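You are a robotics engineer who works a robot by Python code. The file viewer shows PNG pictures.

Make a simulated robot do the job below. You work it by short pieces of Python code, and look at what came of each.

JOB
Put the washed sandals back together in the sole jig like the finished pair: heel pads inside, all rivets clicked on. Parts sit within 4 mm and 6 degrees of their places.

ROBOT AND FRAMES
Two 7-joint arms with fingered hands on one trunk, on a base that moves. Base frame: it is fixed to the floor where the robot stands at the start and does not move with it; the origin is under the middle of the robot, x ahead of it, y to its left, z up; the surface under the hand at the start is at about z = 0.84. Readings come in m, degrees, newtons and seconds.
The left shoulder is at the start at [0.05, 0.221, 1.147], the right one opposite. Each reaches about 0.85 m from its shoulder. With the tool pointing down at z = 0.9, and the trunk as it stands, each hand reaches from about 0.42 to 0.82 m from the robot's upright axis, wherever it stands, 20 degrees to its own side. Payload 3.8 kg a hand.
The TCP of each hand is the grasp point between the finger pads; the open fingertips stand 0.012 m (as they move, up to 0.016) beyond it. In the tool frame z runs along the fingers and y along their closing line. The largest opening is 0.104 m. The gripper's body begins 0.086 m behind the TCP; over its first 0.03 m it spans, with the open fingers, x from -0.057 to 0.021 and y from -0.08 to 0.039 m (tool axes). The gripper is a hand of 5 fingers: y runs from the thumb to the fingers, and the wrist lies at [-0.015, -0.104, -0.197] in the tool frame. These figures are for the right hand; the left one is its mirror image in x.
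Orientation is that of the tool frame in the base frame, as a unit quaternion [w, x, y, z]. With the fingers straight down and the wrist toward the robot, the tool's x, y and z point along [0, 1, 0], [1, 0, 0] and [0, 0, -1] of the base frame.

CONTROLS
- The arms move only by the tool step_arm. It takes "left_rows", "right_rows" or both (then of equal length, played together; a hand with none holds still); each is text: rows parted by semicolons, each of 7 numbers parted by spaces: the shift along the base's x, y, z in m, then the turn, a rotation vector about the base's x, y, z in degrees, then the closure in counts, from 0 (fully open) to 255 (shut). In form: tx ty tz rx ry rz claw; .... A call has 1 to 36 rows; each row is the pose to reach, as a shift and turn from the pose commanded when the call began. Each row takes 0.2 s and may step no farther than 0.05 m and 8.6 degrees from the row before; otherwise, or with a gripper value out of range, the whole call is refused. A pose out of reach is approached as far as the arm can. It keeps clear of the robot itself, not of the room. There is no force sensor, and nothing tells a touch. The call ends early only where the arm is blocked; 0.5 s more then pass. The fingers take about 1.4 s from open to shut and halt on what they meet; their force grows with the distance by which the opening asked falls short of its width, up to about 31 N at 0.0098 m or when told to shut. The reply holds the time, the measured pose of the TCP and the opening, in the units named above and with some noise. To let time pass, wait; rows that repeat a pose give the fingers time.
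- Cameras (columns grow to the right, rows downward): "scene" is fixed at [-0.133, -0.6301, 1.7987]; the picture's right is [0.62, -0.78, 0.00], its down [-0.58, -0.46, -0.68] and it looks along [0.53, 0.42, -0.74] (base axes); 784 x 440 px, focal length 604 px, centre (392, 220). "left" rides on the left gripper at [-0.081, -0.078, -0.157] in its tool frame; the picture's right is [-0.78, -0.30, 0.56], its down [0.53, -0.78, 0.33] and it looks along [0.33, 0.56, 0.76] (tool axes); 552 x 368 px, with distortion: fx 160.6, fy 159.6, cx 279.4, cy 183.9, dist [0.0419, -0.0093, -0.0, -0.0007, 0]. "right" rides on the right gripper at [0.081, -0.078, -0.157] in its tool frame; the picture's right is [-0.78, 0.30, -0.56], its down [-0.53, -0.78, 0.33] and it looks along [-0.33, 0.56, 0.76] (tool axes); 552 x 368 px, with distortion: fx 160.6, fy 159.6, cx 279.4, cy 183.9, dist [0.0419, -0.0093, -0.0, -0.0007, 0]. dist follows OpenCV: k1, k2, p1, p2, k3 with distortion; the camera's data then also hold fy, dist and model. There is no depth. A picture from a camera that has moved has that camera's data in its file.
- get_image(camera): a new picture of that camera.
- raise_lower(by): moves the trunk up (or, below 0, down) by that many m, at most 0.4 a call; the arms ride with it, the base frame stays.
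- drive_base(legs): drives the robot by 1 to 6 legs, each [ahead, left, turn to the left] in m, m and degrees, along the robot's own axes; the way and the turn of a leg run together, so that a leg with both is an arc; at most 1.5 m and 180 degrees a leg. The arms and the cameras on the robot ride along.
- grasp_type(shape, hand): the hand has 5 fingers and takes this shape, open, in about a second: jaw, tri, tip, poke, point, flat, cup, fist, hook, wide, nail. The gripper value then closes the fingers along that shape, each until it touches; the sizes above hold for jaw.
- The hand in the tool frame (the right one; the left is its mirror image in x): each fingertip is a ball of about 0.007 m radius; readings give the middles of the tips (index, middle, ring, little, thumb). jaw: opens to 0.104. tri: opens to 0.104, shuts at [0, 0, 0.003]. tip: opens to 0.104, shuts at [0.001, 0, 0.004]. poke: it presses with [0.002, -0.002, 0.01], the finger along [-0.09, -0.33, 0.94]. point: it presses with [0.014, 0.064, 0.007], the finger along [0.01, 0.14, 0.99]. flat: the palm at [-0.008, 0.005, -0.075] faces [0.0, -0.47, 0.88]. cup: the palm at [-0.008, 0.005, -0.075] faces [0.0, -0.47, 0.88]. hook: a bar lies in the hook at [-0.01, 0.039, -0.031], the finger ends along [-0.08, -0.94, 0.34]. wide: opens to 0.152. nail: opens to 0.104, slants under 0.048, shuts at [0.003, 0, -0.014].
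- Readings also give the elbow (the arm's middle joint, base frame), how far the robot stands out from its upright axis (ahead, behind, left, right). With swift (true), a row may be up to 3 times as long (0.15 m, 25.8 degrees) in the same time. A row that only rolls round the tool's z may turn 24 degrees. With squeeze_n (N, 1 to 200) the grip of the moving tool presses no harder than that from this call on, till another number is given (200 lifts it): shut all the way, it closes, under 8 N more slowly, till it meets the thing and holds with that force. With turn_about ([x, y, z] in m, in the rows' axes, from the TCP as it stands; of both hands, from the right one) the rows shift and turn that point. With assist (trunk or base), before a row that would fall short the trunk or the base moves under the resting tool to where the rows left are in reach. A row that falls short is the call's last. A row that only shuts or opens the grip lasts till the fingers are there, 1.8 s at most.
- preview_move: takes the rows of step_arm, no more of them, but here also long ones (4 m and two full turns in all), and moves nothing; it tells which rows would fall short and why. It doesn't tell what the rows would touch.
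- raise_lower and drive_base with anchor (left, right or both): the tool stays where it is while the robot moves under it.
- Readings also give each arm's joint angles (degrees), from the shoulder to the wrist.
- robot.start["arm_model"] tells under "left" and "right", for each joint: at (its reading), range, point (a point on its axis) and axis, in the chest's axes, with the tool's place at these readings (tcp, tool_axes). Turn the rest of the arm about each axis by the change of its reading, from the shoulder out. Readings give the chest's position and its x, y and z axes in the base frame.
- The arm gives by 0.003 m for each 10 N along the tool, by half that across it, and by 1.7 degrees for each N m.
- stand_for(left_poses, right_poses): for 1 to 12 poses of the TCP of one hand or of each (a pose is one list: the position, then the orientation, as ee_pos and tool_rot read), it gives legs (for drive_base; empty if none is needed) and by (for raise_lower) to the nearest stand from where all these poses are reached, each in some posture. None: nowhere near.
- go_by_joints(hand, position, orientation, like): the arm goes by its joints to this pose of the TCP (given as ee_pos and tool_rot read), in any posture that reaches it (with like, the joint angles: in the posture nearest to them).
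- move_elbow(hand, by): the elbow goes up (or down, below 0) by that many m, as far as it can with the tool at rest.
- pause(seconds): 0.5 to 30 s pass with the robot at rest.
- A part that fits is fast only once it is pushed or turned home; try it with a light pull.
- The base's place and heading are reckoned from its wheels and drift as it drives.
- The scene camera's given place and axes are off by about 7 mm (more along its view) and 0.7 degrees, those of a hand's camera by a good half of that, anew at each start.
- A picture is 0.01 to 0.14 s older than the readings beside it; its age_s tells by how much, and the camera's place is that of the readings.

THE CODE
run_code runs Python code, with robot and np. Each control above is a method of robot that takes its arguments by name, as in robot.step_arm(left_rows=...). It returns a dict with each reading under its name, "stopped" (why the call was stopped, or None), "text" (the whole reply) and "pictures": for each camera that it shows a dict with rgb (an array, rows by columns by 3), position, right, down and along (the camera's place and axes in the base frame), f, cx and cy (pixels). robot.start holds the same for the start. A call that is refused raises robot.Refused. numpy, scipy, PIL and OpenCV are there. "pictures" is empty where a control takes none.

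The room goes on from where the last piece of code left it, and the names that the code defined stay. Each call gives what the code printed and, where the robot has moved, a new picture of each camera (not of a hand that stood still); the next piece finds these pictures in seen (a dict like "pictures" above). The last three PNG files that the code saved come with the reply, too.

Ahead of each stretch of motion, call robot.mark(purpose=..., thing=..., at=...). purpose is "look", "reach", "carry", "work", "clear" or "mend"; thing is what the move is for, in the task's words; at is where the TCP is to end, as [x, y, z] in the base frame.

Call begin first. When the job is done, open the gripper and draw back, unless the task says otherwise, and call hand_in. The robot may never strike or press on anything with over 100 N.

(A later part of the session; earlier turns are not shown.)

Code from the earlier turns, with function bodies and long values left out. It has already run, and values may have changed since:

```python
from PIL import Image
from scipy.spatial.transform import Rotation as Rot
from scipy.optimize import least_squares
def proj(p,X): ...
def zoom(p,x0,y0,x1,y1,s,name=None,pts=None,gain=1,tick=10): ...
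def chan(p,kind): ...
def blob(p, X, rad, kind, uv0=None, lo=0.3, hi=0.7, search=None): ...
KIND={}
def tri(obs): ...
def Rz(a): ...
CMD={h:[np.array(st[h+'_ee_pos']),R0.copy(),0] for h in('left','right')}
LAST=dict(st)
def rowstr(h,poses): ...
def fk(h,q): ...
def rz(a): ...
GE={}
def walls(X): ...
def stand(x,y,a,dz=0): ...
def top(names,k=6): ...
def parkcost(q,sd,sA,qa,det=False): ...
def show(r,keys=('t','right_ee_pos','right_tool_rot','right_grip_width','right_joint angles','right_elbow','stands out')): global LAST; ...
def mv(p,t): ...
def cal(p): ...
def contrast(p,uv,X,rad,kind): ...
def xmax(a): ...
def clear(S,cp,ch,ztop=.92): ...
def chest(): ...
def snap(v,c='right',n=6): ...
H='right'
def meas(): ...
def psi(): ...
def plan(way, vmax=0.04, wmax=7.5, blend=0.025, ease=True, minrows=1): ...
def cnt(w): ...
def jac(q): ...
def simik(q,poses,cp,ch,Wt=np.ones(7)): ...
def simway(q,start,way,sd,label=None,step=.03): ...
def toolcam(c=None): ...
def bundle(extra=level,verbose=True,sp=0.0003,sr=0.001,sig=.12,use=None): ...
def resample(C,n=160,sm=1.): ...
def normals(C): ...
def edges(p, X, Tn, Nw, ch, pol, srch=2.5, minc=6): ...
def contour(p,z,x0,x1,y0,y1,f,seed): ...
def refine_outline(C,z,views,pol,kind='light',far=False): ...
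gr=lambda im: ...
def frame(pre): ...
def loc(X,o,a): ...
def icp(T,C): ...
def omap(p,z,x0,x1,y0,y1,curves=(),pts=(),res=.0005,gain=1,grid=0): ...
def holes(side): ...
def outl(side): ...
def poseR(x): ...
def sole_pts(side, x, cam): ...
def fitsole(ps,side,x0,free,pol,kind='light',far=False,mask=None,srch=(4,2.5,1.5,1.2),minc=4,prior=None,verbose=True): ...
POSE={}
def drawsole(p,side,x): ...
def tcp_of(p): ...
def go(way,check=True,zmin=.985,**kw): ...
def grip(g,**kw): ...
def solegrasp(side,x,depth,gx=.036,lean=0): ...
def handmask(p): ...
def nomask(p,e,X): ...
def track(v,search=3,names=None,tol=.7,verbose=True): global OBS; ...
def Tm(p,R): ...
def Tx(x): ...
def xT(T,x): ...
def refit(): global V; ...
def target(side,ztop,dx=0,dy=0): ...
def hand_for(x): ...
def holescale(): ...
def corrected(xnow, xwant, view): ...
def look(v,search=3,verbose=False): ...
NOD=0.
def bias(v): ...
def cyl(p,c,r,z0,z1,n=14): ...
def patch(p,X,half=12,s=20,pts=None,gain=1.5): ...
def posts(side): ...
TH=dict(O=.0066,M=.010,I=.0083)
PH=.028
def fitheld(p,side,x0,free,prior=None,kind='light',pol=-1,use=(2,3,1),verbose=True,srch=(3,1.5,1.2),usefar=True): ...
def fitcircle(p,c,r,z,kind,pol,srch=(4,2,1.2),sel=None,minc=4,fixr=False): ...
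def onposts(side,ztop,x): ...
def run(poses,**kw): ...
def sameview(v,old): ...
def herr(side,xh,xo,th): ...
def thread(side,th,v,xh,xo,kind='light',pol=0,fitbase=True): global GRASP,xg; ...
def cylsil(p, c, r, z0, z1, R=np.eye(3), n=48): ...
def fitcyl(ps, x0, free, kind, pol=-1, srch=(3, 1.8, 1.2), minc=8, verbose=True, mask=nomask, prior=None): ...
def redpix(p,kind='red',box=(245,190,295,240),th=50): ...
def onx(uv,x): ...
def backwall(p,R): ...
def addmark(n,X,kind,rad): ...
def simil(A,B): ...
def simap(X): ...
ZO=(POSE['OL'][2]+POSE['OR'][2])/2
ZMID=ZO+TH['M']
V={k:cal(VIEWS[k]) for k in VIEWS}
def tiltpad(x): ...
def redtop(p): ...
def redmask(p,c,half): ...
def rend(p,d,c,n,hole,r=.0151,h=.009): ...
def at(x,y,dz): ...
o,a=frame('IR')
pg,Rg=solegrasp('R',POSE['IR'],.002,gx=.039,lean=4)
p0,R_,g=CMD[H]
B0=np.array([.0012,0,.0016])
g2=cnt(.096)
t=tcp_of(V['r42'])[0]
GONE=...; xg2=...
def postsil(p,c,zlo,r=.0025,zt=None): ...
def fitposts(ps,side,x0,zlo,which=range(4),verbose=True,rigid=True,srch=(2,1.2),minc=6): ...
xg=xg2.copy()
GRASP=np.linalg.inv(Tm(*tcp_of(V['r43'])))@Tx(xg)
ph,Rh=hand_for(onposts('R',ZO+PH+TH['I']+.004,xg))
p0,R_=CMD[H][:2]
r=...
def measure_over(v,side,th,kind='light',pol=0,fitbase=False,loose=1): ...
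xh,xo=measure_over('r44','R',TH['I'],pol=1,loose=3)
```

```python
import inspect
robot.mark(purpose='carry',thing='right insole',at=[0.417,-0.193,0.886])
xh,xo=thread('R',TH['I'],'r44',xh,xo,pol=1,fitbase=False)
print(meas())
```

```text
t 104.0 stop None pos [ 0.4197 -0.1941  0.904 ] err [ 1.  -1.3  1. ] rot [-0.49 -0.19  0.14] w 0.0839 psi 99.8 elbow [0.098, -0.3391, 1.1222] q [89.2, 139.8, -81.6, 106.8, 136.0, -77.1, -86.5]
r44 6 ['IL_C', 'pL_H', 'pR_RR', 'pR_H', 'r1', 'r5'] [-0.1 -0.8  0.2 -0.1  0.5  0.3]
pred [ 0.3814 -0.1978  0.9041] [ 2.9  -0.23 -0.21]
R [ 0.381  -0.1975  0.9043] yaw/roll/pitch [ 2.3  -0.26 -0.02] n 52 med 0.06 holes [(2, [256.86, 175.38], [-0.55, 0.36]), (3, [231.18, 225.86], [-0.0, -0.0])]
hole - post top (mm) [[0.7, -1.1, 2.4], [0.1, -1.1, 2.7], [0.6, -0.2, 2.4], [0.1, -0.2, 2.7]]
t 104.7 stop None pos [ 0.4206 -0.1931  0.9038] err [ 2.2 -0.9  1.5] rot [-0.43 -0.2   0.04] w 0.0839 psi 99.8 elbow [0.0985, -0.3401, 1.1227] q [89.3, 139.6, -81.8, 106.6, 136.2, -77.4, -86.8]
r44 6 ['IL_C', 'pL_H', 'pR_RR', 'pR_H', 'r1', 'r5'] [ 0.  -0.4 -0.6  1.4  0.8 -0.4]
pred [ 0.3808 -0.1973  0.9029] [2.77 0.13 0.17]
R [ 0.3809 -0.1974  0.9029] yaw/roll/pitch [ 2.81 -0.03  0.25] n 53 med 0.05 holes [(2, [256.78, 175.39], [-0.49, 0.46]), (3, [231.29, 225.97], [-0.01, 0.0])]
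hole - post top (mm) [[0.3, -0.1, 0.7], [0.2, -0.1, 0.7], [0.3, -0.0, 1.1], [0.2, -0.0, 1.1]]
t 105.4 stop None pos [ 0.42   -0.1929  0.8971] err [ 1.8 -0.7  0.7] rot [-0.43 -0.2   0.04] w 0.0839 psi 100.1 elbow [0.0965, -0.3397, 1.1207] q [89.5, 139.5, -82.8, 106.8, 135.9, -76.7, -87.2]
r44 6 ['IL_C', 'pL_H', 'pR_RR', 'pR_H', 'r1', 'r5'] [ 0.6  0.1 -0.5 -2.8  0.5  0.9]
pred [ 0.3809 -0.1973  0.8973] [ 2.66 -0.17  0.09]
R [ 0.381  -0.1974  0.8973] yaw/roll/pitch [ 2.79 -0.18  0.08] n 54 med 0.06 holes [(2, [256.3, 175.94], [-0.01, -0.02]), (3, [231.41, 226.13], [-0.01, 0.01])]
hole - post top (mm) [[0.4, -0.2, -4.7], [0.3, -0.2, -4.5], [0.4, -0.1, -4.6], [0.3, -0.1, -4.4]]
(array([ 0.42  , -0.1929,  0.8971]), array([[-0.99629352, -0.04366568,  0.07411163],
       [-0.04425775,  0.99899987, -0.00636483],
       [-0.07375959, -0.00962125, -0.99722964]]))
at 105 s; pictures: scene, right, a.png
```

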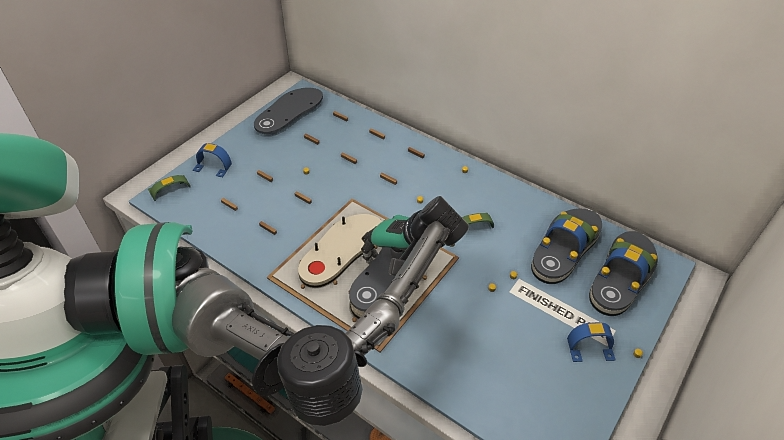

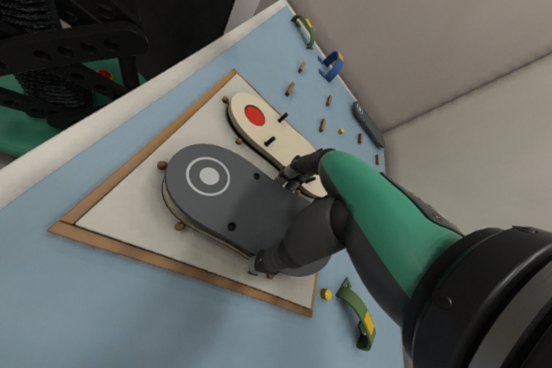

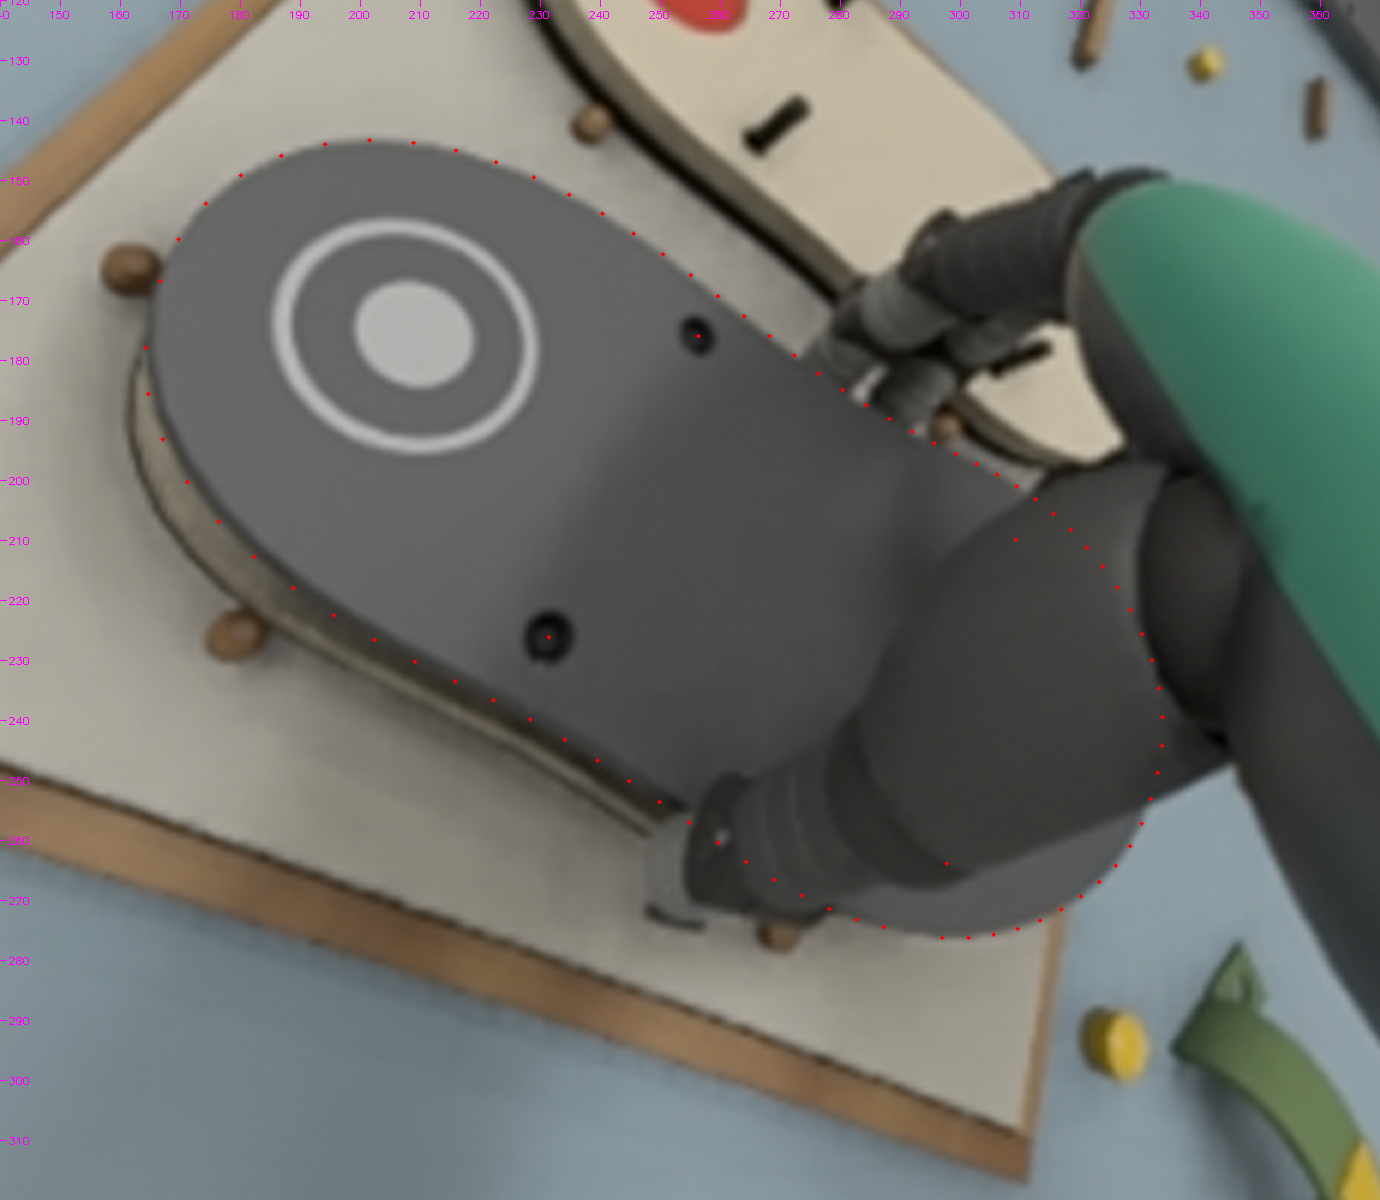

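```python
p0,R0,g=CMD[H]
run([(p0+[0,0,-.005],R0,255),(p0+[0,0,-.0095],R0,255),(p0+[0,0,-.012],R0,255)])
xh,xo=measure_over('r45','R',TH['I'],'light',1,False)
robot.mark(purpose='clear',thing='right insole',at=list(CMD[H][0]))
grip(cnt(.098))
p=look('r46'); xi=fitheld(p,'R',xh,[0,1,2,3,4,5],prior=np.array([.001,.001,.002,.006,.008,.008]),pol=1,srch=(2.1,1.2))
zoom(p,140,120,370,320,6,'a.png',gain=1.3,pts=drawsole(p,'R',xi))
```

```text
t 106.4 stop None pos [ 0.4184 -0.1919  0.8862] err [0.2 0.3 1.8] rot [-0.54 -0.21 -0.08] w 0.0839 psi 100.7 elbow [0.1004, -0.3388, 1.1182] q [89.9, 139.5, -84.6, 107.4, 135.2, -75.2, -87.8]
r45 7 ['IL_C', 'pL_H', 'pR_FR', 'pR_RR', 'pR_H', 'r1', 'r5'] [-0.2 -0.9 -0.4 -2.2  0.9  0.8]
pred [ 0.3796 -0.1962  0.8858] [ 2.63 -0.17  0.14]
R [ 0.3804 -0.1969  0.886 ] yaw/roll/pitch [ 3.37 -0.16  0.32] n 51 med 0.07 holes [(2, [257.81, 176.3], [-1.39, 0.16]), (3, [233.15, 227.26], [-1.05, -0.02])]
hole - post top (mm) [[-0.6, 1.2, -16.3], [0.0, 1.2, -16.2], [-0.5, 0.5, -15.9], [0.0, 0.5, -15.7]]
t 107.9 stop None pos [ 0.4182 -0.1917  0.8863] err [0.  0.5 1.9] rot [-0.43 -0.2   0.04] w 0.0974 psi 100.7 elbow [0.1004, -0.3388, 1.1182] q [89.9, 139.5, -84.6, 107.4, 135.3, -75.2, -87.8]
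R [ 0.3807 -0.1969  0.8855] yaw/roll/pitch [ 3.85 -1.5   0.93] n 61 med 0.07 holes [(2, [257.1, 176.94], [-0.99, 0.18]), (3, [233.0, 227.92], [-0.03, 0.0])]
at 108 s; pictures: scene, right, a.png
```

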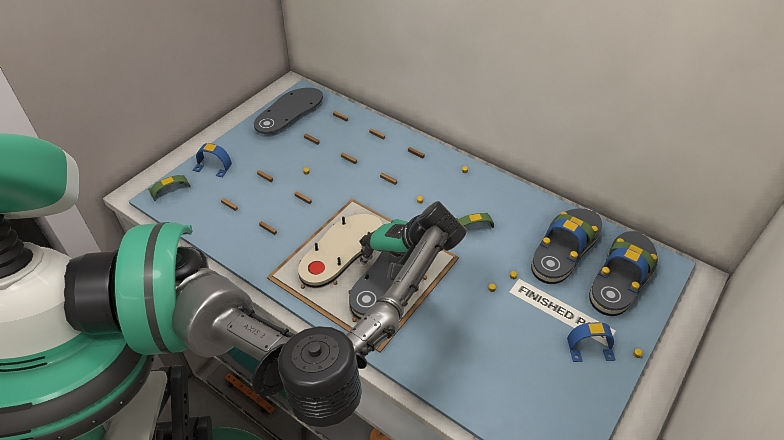

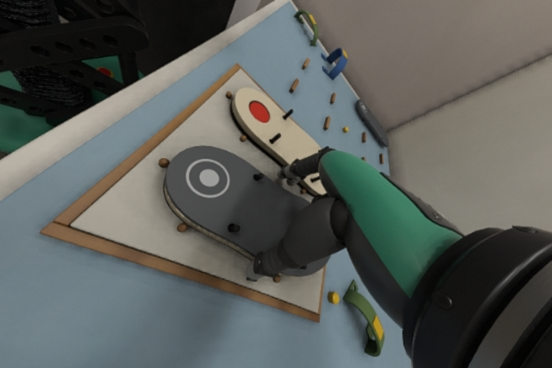

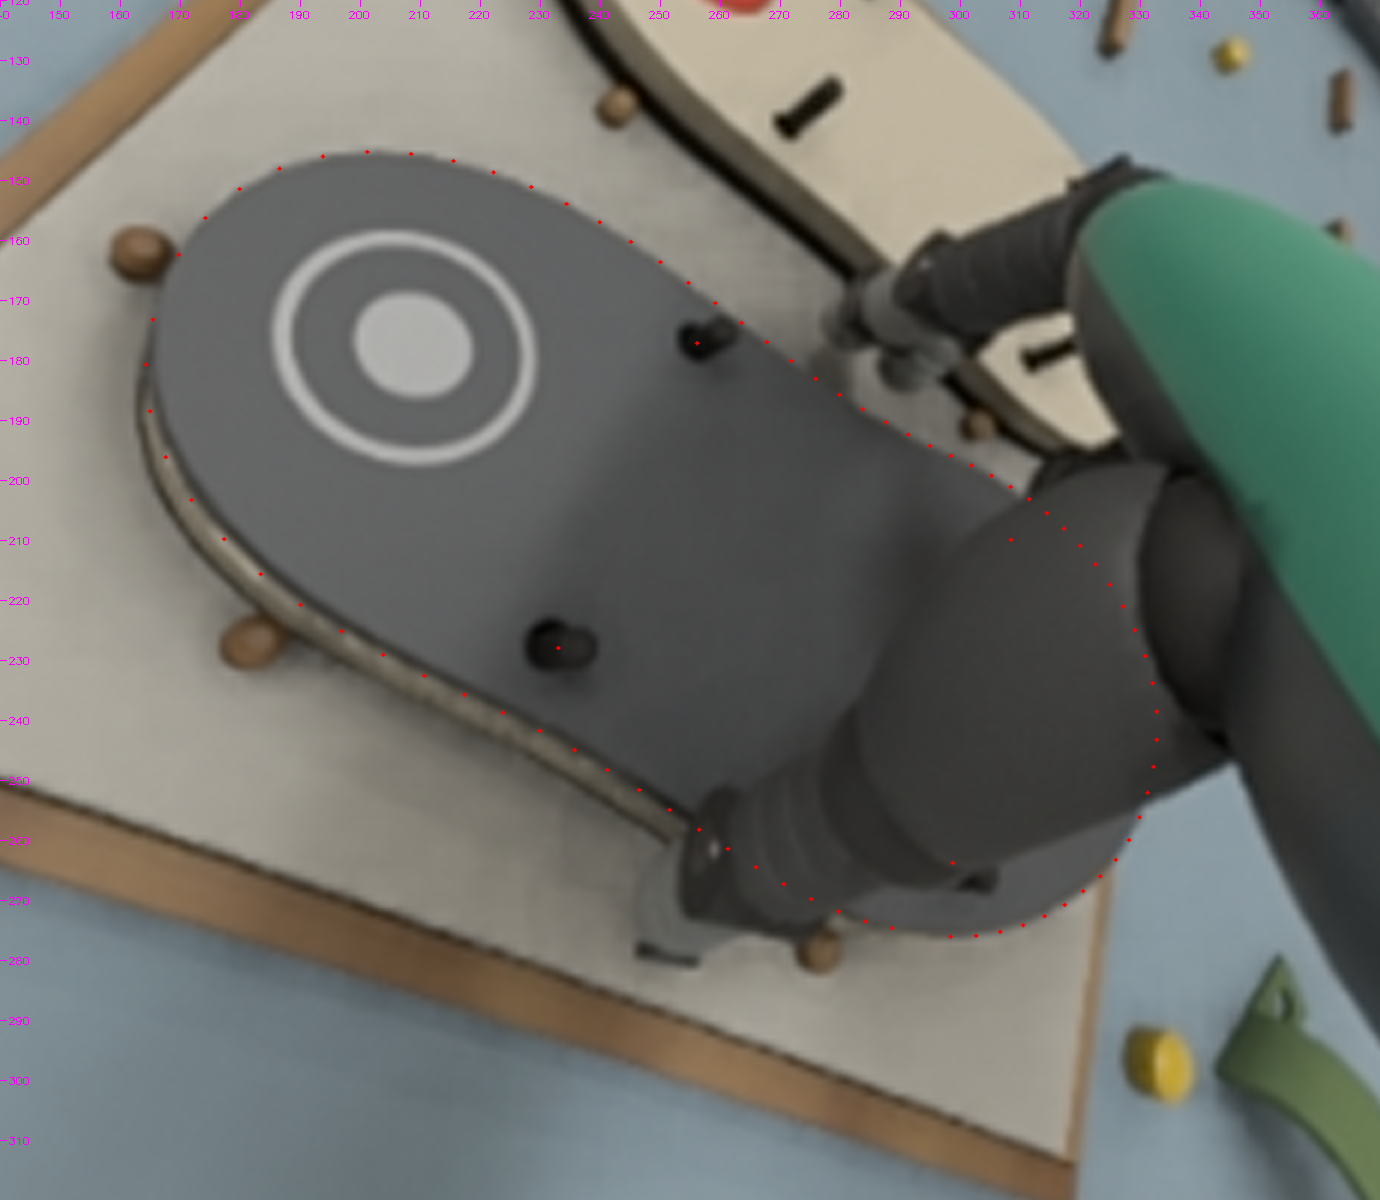

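```python
xIL=np.array([.6295,.3365,.8685,np.radians(2.7),0,0,.0083,0])
q0=LAST['right_joint angles']; cp,ch=chest(); print(cp, NOD, q0, GE[H]['rng'])
for lean in (4,10,14,18,22,26):
    pg,Rg=solegrasp('L',xIL,.002,.039,lean)
    W=pg+Rg@np.array([-.015,-.104,-.197]); 
    for sd,lab in ((chest(),'now'),(stand(-.1215,.0466,45.3,-.12),'-.12'),(stand(-.1215,.0466,45.3,-.17),'-.17'),(stand(-.1215,.0866,45.3,-.07),'left4'),(stand(-.1215,.0866,45.3,-.12),'left4-.12')):
        S=sd[0]+sd[1]@GE[H]['S']
        print(lean,lab,'d',np.linalg.norm(W-S).round(3),end=' | ')
    print()
print(stand(-.1215,.0466,45.3,-.07)[0], GE[H]['S'])
```

```text
[-0.0961  0.0767  1.0772] 0.0 [89.9, 139.5, -84.6, 107.4, 135.3, -75.2, -87.8] [[ -66.  170.]
 [ -23.  147.]
 [-147.  147.]
 [   2.  144.]
 [-164.  164.]
 [-115.  115.]
 [-172.  172.]]
4 now d 0.788 | 4 -.12 d 0.766 | 4 -.17 d 0.752 | 4 left4 d 0.766 | 4 left4-.12 d 0.748 | 
10 now d 0.779 | 10 -.12 d 0.758 | 10 -.17 d 0.743 | 10 left4 d 0.758 | 10 left4-.12 d 0.74 | 
14 now d 0.774 | 14 -.12 d 0.753 | 14 -.17 d 0.738 | 14 left4 d 0.754 | 14 left4-.12 d 0.735 | 
18 now d 0.769 | 18 -.12 d 0.747 | 18 -.17 d 0.733 | 18 left4 d 0.749 | 18 left4-.12 d 0.731 | 
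22 now d 0.764 | 22 -.12 d 0.743 | 22 -.17 d 0.728 | 22 left4 d 0.745 | 22 left4-.12 d 0.727 | 
26 now d 0.76 | 26 -.12 d 0.738 | 26 -.17 d 0.723 | 26 left4 d 0.742 | 26 left4-.12 d 0.723 | 
[-0.09301251  0.07538738  1.0824    ] [ 3.96950853e-02 -2.21000000e-01  2.02056859e-04]
at 108 s; pictures: none, as the robot has not moved
```

```python
pc,Rc,F=fk(H,np.array(q0)); WT=Rc.T@(F[5]-pc); print('wrist centre in tool',WT.round(4))
def dsw(p,R,sd): return np.linalg.norm(p+R@WT-(sd[0]+sd[1]@GE[H]['S']))
for lean in (4,10,14,18,22,26):
    pg,Rg=solegrasp('L',xIL,.002,.039,lean)
    for sd,lab in ((chest(),'now'),(stand(-.1215,.0466,45.3,-.12),'-.12'),(stand(-.1215,.0466,45.3,-.17),'-.17'),(stand(-.1215,.0866,45.3,-.07),'left4'),(stand(-.1215,.0866,45.3,-.12),'left4-.12')):
        print(lean,lab,'d',dsw(pg,Rg,sd).round(3),end=' | ')
    print()
for lean in (14,18,22):
    pg,Rg=solegrasp('L',xIL,.002,.039,lean)
    up=CMD[H][0]+[0,0,.05]
    simway(q0,CMD[H][:2],[(up,CMD[H][1]),(pg+[-.02,-.02,.06],Rg),(pg,Rg)],chest(),f'lean{lean}')
    print(robot.preview_move(right_rows=rowstr(H,[(up,CMD[H][1],0),(pg+[0,0,.05],Rg,0),(pg,Rg,0)]))['text'][:400])
```

```text
Traceback (most recent call last):
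  File "code92", line 2, in <module>
    pc,Rc,F=fk(H,np.array(q0)); WT=Rc.T@(F[5]-pc); print('wrist centre in tool',WT.round(4))
    ^^^^^^^
ValueError: too many values to unpack (expected 3)
at 108 s; pictures: none, as the robot has not moved
```

```python
o=fk(H,np.array(q0)); pc,Rc,F=o[:3]; WT=Rc.T@(F[5]-pc); print('wrist centre in tool',WT.round(4))
def dsw(p,R,sd): return np.linalg.norm(p+R@WT-(sd[0]+sd[1]@GE[H]['S']))
for lean in (4,10,14,18,22,26):
    pg,Rg=solegrasp('L',xIL,.002,.039,lean)
    for sd,lab in ((chest(),'now'),(stand(-.1215,.0466,45.3,-.12),'-.12'),(stand(-.1215,.0466,45.3,-.17),'-.17'),(stand(-.1215,.0866,45.3,-.07),'left4'),(stand(-.1215,.0866,45.3,-.12),'left4-.12')):
        print(lean,lab,'d',dsw(pg,Rg,sd).round(3),end=' | ')
    print()
for lean in (14,18,22):
    pg,Rg=solegrasp('L',xIL,.002,.039,lean)
    up=CMD[H][0]+[0,0,.05]
    simway(q0,CMD[H][:2],[(up,CMD[H][1]),(pg+[-.02,-.02,.06],Rg),(pg,Rg)],chest(),f'lean{lean}')
    print(robot.preview_move(right_rows=rowstr(H,[(up,CMD[H][1],0),(pg+[0,0,.05],Rg,0),(pg,Rg,0)]))['text'][:400])
```

```text
wrist centre in tool [-0.015  -0.1045 -0.1973]
4 now d 0.788 | 4 -.12 d 0.767 | 4 -.17 d 0.752 | 4 left4 d 0.766 | 4 left4-.12 d 0.748 | 
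10 now d 0.78 | 10 -.12 d 0.758 | 10 -.17 d 0.744 | 10 left4 d 0.759 | 10 left4-.12 d 0.74 | 
14 now d 0.774 | 14 -.12 d 0.753 | 14 -.17 d 0.738 | 14 left4 d 0.754 | 14 left4-.12 d 0.736 | 
18 now d 0.769 | 18 -.12 d 0.748 | 18 -.17 d 0.733 | 18 left4 d 0.75 | 18 left4-.12 d 0.731 | 
22 now d 0.765 | 22 -.12 d 0.743 | 22 -.17 d 0.728 | 22 left4 d 0.746 | 22 left4-.12 d 0.727 | 
26 now d 0.761 | 26 -.12 d 0.739 | 26 -.17 d 0.723 | 26 left4 d 0.742 | 26 left4-.12 d 0.723 | 
lean14   elbow zmin 0.827 ymin -0.34 end [ 0.38 -0.03  1.05] margin -1594 (j5) q [-1524.  -576.  -468.  -740.  1758.   238.  -153.]
right hand would fall short: row 2, 3 (row 2: joint 6 at its end (1 is at the shoulder); short by 0.171 m and 27.0 degrees; no clear posture reaches the last pose from here; it does with the base 0.2 m ahead and 0.0 to the left and the trunk moved by -0.15; with assist the robot looks for a place from which the rows are in reach)
right fingertips at the last pose, as now bent (base frame): [[0.615
lean18   elbow zmin 0.830 ymin -0.34 end [0.25 0.01 0.83] margin -3139 (j4) q [1493. 1453.  178. 1917.  360. -843.  939.]
right hand would fall short: row 2, 3 (row 2: joint 6 at its end (1 is at the shoulder); short by 0.166 m and 27.0 degrees; no clear posture reaches the last pose from here; it does with the base 0.2 m ahead and 0.0 to the left and the trunk moved by -0.15; with assist the robot looks for a place from which the rows are in reach)
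right fingertips at the last pose, as now bent (base frame): [[0.615
lean22   elbow zmin 0.816 ymin -0.34 end [0.28 0.14 1.17] margin -3473 (j4) q [ -780.  -904.  -951.  3617. -1497.   900.    28.]
right hand would fall short: row 2, 3 (row 2: the arm is stretched; short by 0.16 m and 26.0 degrees; no clear posture reaches the last pose from here; it does with the base 0.2 m ahead and 0.0 to the left and the trunk moved by -0.15; with assist the robot looks for a place from which the rows are in reach)
right fingertips at the last pose, as now bent (base frame): [[0.615, 0.329, 0.863], [0.61
at 108 s; pictures: scene
```

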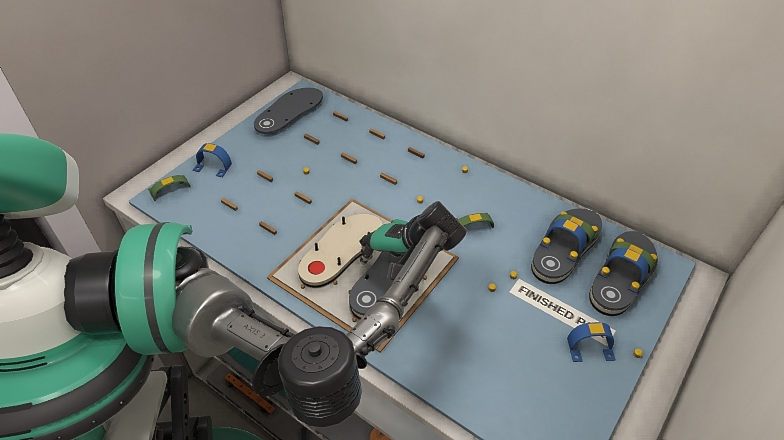

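```python
R0=np.array([[0,1,0],[1,0,0],[0,0,-1.]])
def Rt(yaw,lean=0,nod=0):
    return Rz(yaw)@np.array([[0,1,0],[1,0,0],[0,0,-1.]])@Rot.from_euler('x',nod,degrees=True).as_matrix()@Rot.from_euler('y',lean,degrees=True).as_matrix()
print(Rot.from_matrix(Rt(92,-4)@CMD[H][1].T).as_rotvec(degrees=True))
for lean in (4,10,14,18,22,26):
    pg,Rg=solegrasp('L',xIL,.002,.039,lean)
    for sd,lab in ((chest(),'now'),(stand(-.1215,.0466,45.3,-.12),'-.12'),(stand(-.1215,.0466,45.3,-.17),'-.17'),(stand(-.1215,.0866,45.3,-.07),'left4'),(stand(-.1215,.0866,45.3,-.12),'left4-.12')):
        print(lean,lab,'d',dsw(pg,Rg,sd).round(3),end=' | ')
    print()
for lean in (14,18,22):
    pg,Rg=solegrasp('L',xIL,.002,.039,lean)
    up=CMD[H][0]+[0,0,.05]
    simway(q0,CMD[H][:2],[(up,CMD[H][1]),(pg+[-.02,-.02,.06],Rg),(pg,Rg)],chest(),f'lean{lean}')
    print(robot.preview_move(right_rows=rowstr(H,[(up,CMD[H][1],0),(pg+[0,0,.05],Rg,0),(pg,Rg,0)]))['text'][:300])
```

```text
[ 0.1138126   0.04849083 -0.46495705]
4 now d 0.653 | 4 -.12 d 0.633 | 4 -.17 d 0.62 | 4 left4 d 0.634 | 4 left4-.12 d 0.616 | 
10 now d 0.634 | 10 -.12 d 0.613 | 10 -.17 d 0.6 | 10 left4 d 0.614 | 10 left4-.12 d 0.597 | 
14 now d 0.622 | 14 -.12 d 0.601 | 14 -.17 d 0.587 | 14 left4 d 0.601 | 14 left4-.12 d 0.584 | 
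18 now d 0.609 | 18 -.12 d 0.588 | 18 -.17 d 0.575 | 18 left4 d 0.589 | 18 left4-.12 d 0.571 | 
22 now d 0.597 | 22 -.12 d 0.576 | 22 -.17 d 0.562 | 22 left4 d 0.576 | 22 left4-.12 d 0.558 | 
26 now d 0.585 | 26 -.12 d 0.563 | 26 -.17 d 0.549 | 26 left4 d 0.564 | 26 left4-.12 d 0.545 | 
lean14   elbow zmin 1.033 ymin -0.34 end [0.36 0.07 1.06] margin 7 (j2) q [ 98.  26. -55.  18.  85. -65. -68.]
every row is in reach
right fingertips at the last pose, as now bent (base frame): [[0.66, 0.396, 0.865], [0.675, 0.397, 0.868], [0.68, 0.334, 0.932], [0.689, 0.334, 0.94], [0.672, 0.284, 0.868]]
lean18   elbow zmin 1.032 ymin -0.34 end [0.37 0.03 1.03] margin 7 (j2) q [ 92.  33. -56.  35.  82. -62. -60.]
every row is in reach
right fingertips at the last pose, as now bent (base frame): [[0.66, 0.396, 0.864], [0.675, 0.397, 0.869], [0.675, 0.333, 0.933], [0.684, 0.334, 0.941], [0.672, 0.284, 0.868]]
lean22   elbow zmin 1.022 ymin -0.34 end [0.37 0.01 1.02] margin 7 (j2) q [ 89.  37. -56.  44.  79. -59. -56.]
every row is in reach
right fingertips at the last pose, as now bent (base frame): [[0.66, 0.396, 0.864], [0.675, 0.397, 0.87], [0.671, 0.333, 0.933], [0.679, 0.333, 0.942], [0.672, 0.284, 0.868]]
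at 108 s; pictures: scene
```

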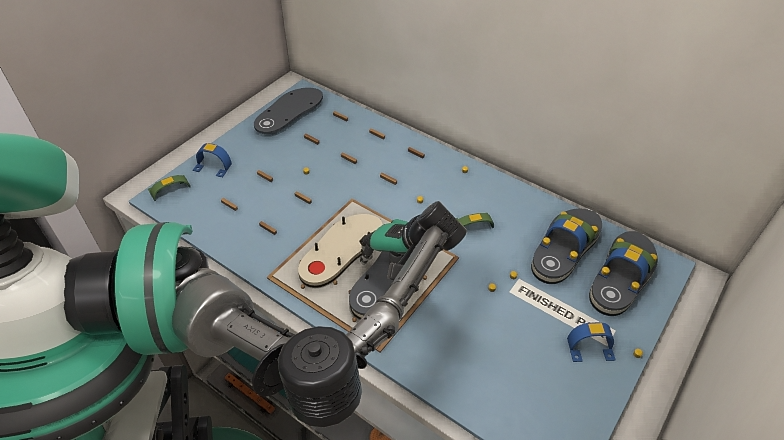

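```python
LEAN=16
pg,Rg=solegrasp('L',xIL,.004,.039,LEAN); pp,Rp=solegrasp('L',onposts('L',.884,xIL),.004,.039,LEAN)
pa,Ra,ga=CMD[H]; up=pa+[0,0,.055]; pre=pg+[-.008,-.004,.04]
q1=simway(q0,(pa,Ra),[(up,Ra),(pre+[-.03,-.05,.035],Rg),(pre,Rg),(pg,Rg)],chest(),'reach')
q2=simway(q1,(pg,Rg),[(pg+[-.004,-.002,.03],Rg),(pg+[-.04,-.05,.07],Rg),(pp+[0,0,.05],Rp),(pp,Rp)],chest(),'place')
print(walls(pg+Rg@[0,.074,0]),backwall(pg,Rg))
```

```text
reach    elbow zmin 1.033 ymin -0.34 end [0.36 0.05 1.04] margin 7 (j2) q [ 94.  30. -54.  29.  81. -64. -63.]
place    elbow zmin 1.030 ymin -0.34 end [ 0.1  -0.34  1.14] margin 6 (j2) q [ 86. 141. -81. 131. 128. -49. -75.]
0.04484796340898062 0.11230751236618942
at 108 s; pictures: none, as the robot has not moved
```

```python
robot.mark(purpose='reach',thing='left insole',at=list(pg.round(3)))
g=cnt(.100)
go([(pa+[0,0,.03],Ra,ga,.02),(up+[.01,.01,.005],Ra,ga),(pre+[-.03,-.05,.035],Rg,g),(pre,Rg,g)])
p=look('r47',verbose=True); V['s43']=cal(snap('s43','scene'))
xi=fitheld(p,'L',xIL,[0,1,3],prior=np.array([.003,.003,.03]),pol=1,srch=(4,2.1,1.2))
zoom(p,140,100,400,320,5,'a.png',gain=1.3,pts=drawsole(p,'L',xi))
zoom(V['s43'],270,190,470,350,7,'b.png',gain=1.2)
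```

```text
t 112.1 stop None pos [0.6613 0.3375 0.9104] err [1.8 0.9 3. ] rot [-0.14 -0.1  -0.06] w 0.0979 psi 57.9 elbow [0.3678, 0.0347, 1.0489] q [96.2, 32.7, -54.3, 34.7, 80.3, -67.8, -58.1]
r47 2 ['IL_RR', 'IL_C'] [-0.9  0.3 -0.4 -0.9 -1.3  0.8]
L [0.6278 0.3353 0.8685] yaw/roll/pitch [2.81 0.   0.  ] n 54 med 0.07 holes [(2, [242.16, 182.9], [0.0, -0.03]), (3, [217.76, 227.21], [0.06, 0.02])]
at 112 s; pictures: scene, right, a.png, b.png
```

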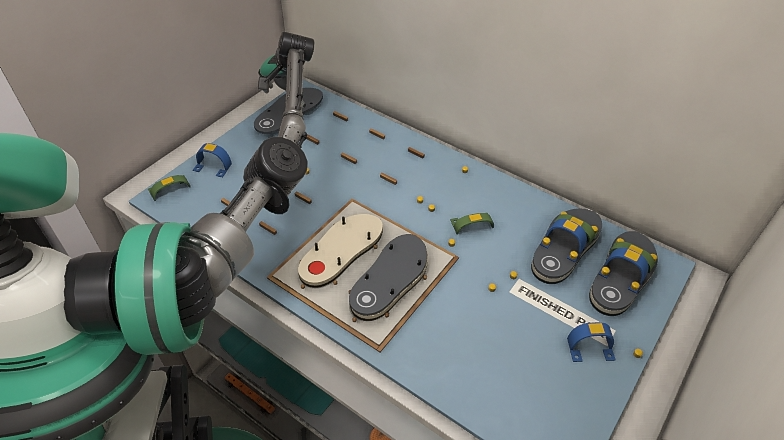

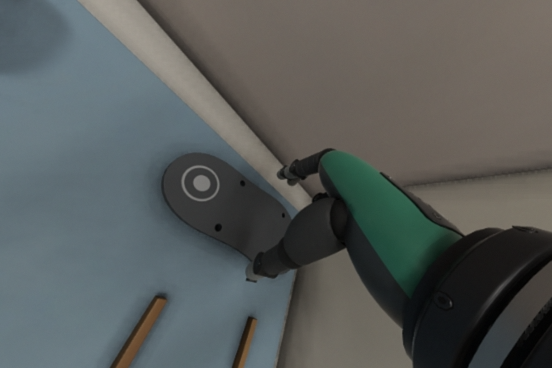

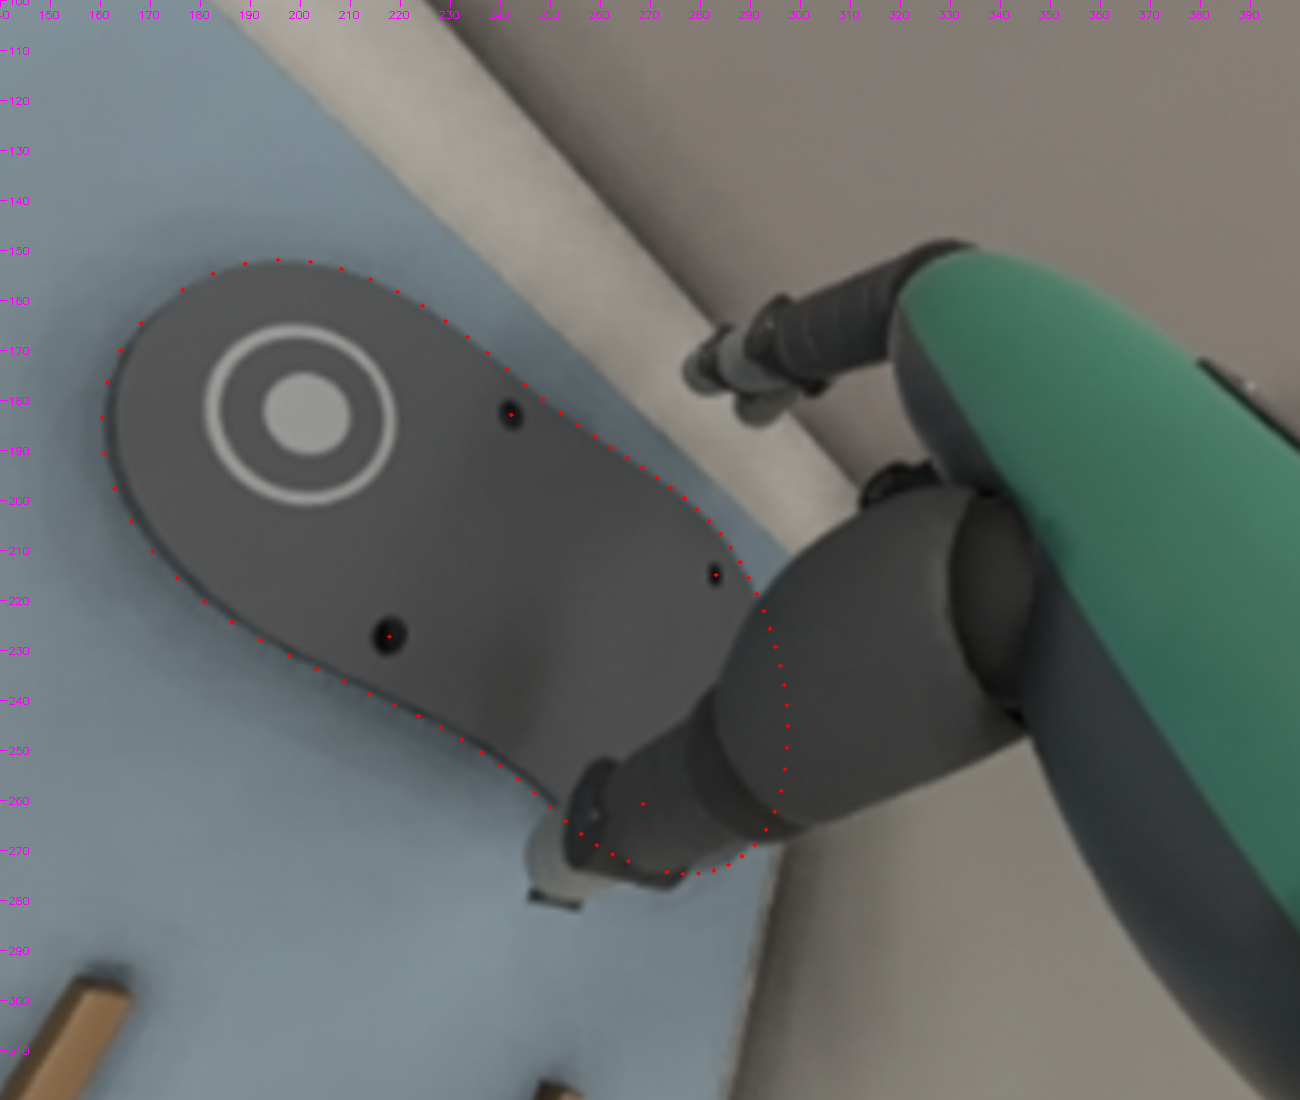

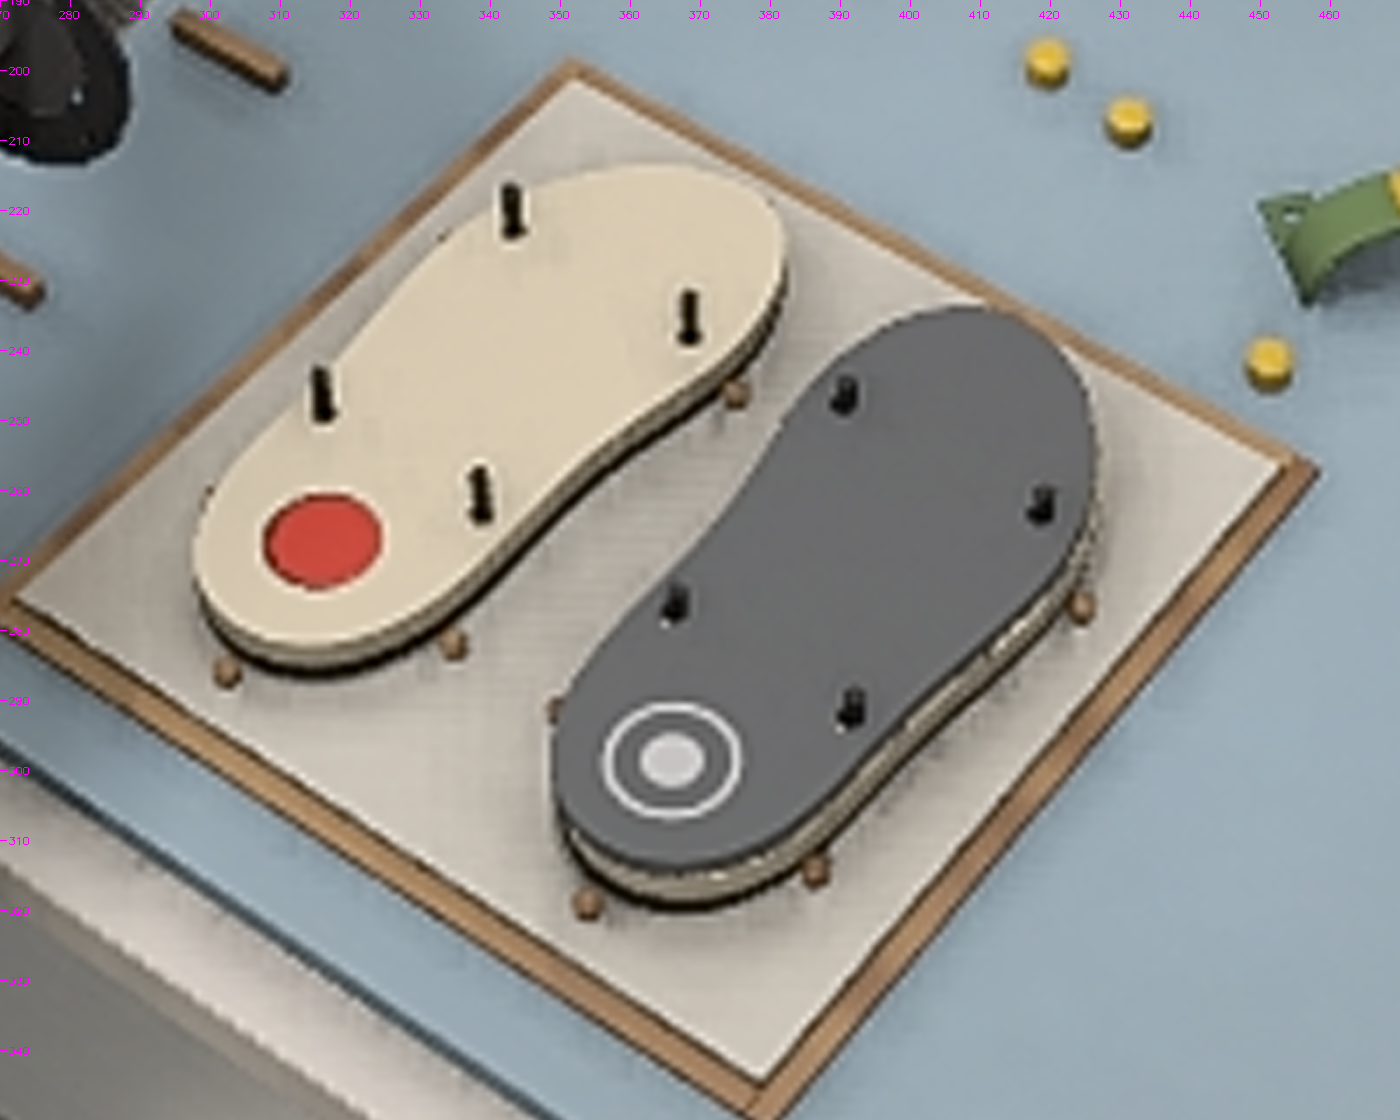

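```python
xi2=fitsole([V['r47']],'L',xi,[6],pol=1,mask=nomask,srch=(2.5,1.5,1.2))
xi3=fitsole([V['r47'],V['s42']],'L',xi2,[0,1,2,3,6],pol=1,mask=nomask,srch=(1.5,1.2))
x0=onposts('R',.883,xi2)
xr=fitsole([V['s43'],V['r46']],'R',x0,[0,1,2,3,4,5],pol=1,far=True,mask=nomask,srch=(2.5,1.5,1.2))
print(tcp_of(V['r47'])[0].round(4),meas()[0],CMD[H][0].round(4))
a=zoom(V['s43'],340,225,440,330,10,None,gain=1.2,pts=drawsole(V['s43'],'R',xr)); Image.fromarray(a).save('a.png')
```

```text
L [0.6278 0.3353 0.8685] yaw/roll/pitch [2.81 0.   0.  ] t,grow [7.1 0. ] n [104] med px 0.07 sd [0.2]
L [0.6279 0.3354 0.8681] yaw/roll/pitch [2.8 0.  0. ] t,grow [7.2 0. ] n [104, 135] med px 0.11 sd [0.1 0.1 0.1 0.9 0.2]
R [ 0.3799 -0.1963  0.8828] yaw/roll/pitch [ 2.85  1.25 -0.66] t,grow [7.1 0. ] n [87, 63] med px 0.09 sd [0.2 0.2 0.5 3.2 9.7 4.6]
[0.66   0.3382 0.9092] [0.6613 0.3375 0.9104] [0.6595 0.3366 0.9074]
at 112 s; pictures: a.png
```

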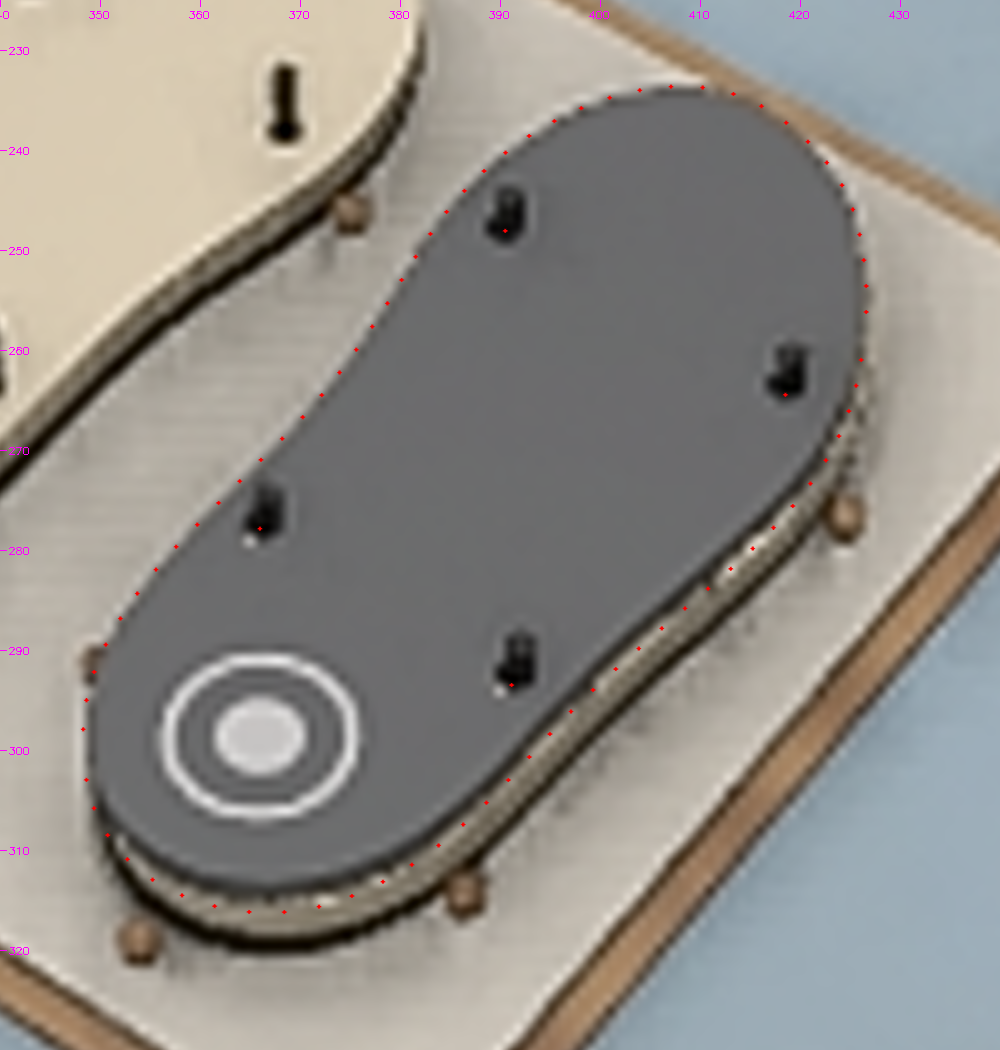

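```python
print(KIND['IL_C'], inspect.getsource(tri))
Xc=POSE['OR'][:3]+rz(POSE['OR'][3])@np.array([-.039,0,0]); Xc[2]=.883
uvs=[blob(V[v],Xc,KIND['IL_C'][1],'light',search=3) for v in('s43','r46')]; print(uvs)
def tri2(ps,uvs,X0):
    s=least_squares(lambda X:np.concatenate([proj(p,X)-u for p,u in zip(ps,uvs)]),X0,x_scale=1e-3); return s.x,s.fun
print(tri2([V['s43'],V['r46']],uvs,Xc),Xc)
for v in ('r44','r45'):
    print(v,blob(V[v],Xc+[0,0,.003 if v=='r45' else .014],KIND['IL_C'][1],'light',search=3))
a=zoom(V['r47'],150,160,260,260,12,'a.png',gain=1.6)
a=zoom(V['r46'],150,160,260,270,12,'b.png',gain=1.6)
```

```text
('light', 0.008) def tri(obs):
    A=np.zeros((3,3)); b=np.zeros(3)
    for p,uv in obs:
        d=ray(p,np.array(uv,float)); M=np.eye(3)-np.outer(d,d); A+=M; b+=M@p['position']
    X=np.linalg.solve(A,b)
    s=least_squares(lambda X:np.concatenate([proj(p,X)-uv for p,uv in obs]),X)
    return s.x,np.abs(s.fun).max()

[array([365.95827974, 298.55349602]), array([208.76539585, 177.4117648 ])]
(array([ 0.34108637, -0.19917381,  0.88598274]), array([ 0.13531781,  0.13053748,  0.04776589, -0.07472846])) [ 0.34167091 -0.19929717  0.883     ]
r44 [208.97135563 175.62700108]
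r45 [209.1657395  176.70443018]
at 112 s; pictures: a.png, b.png
```

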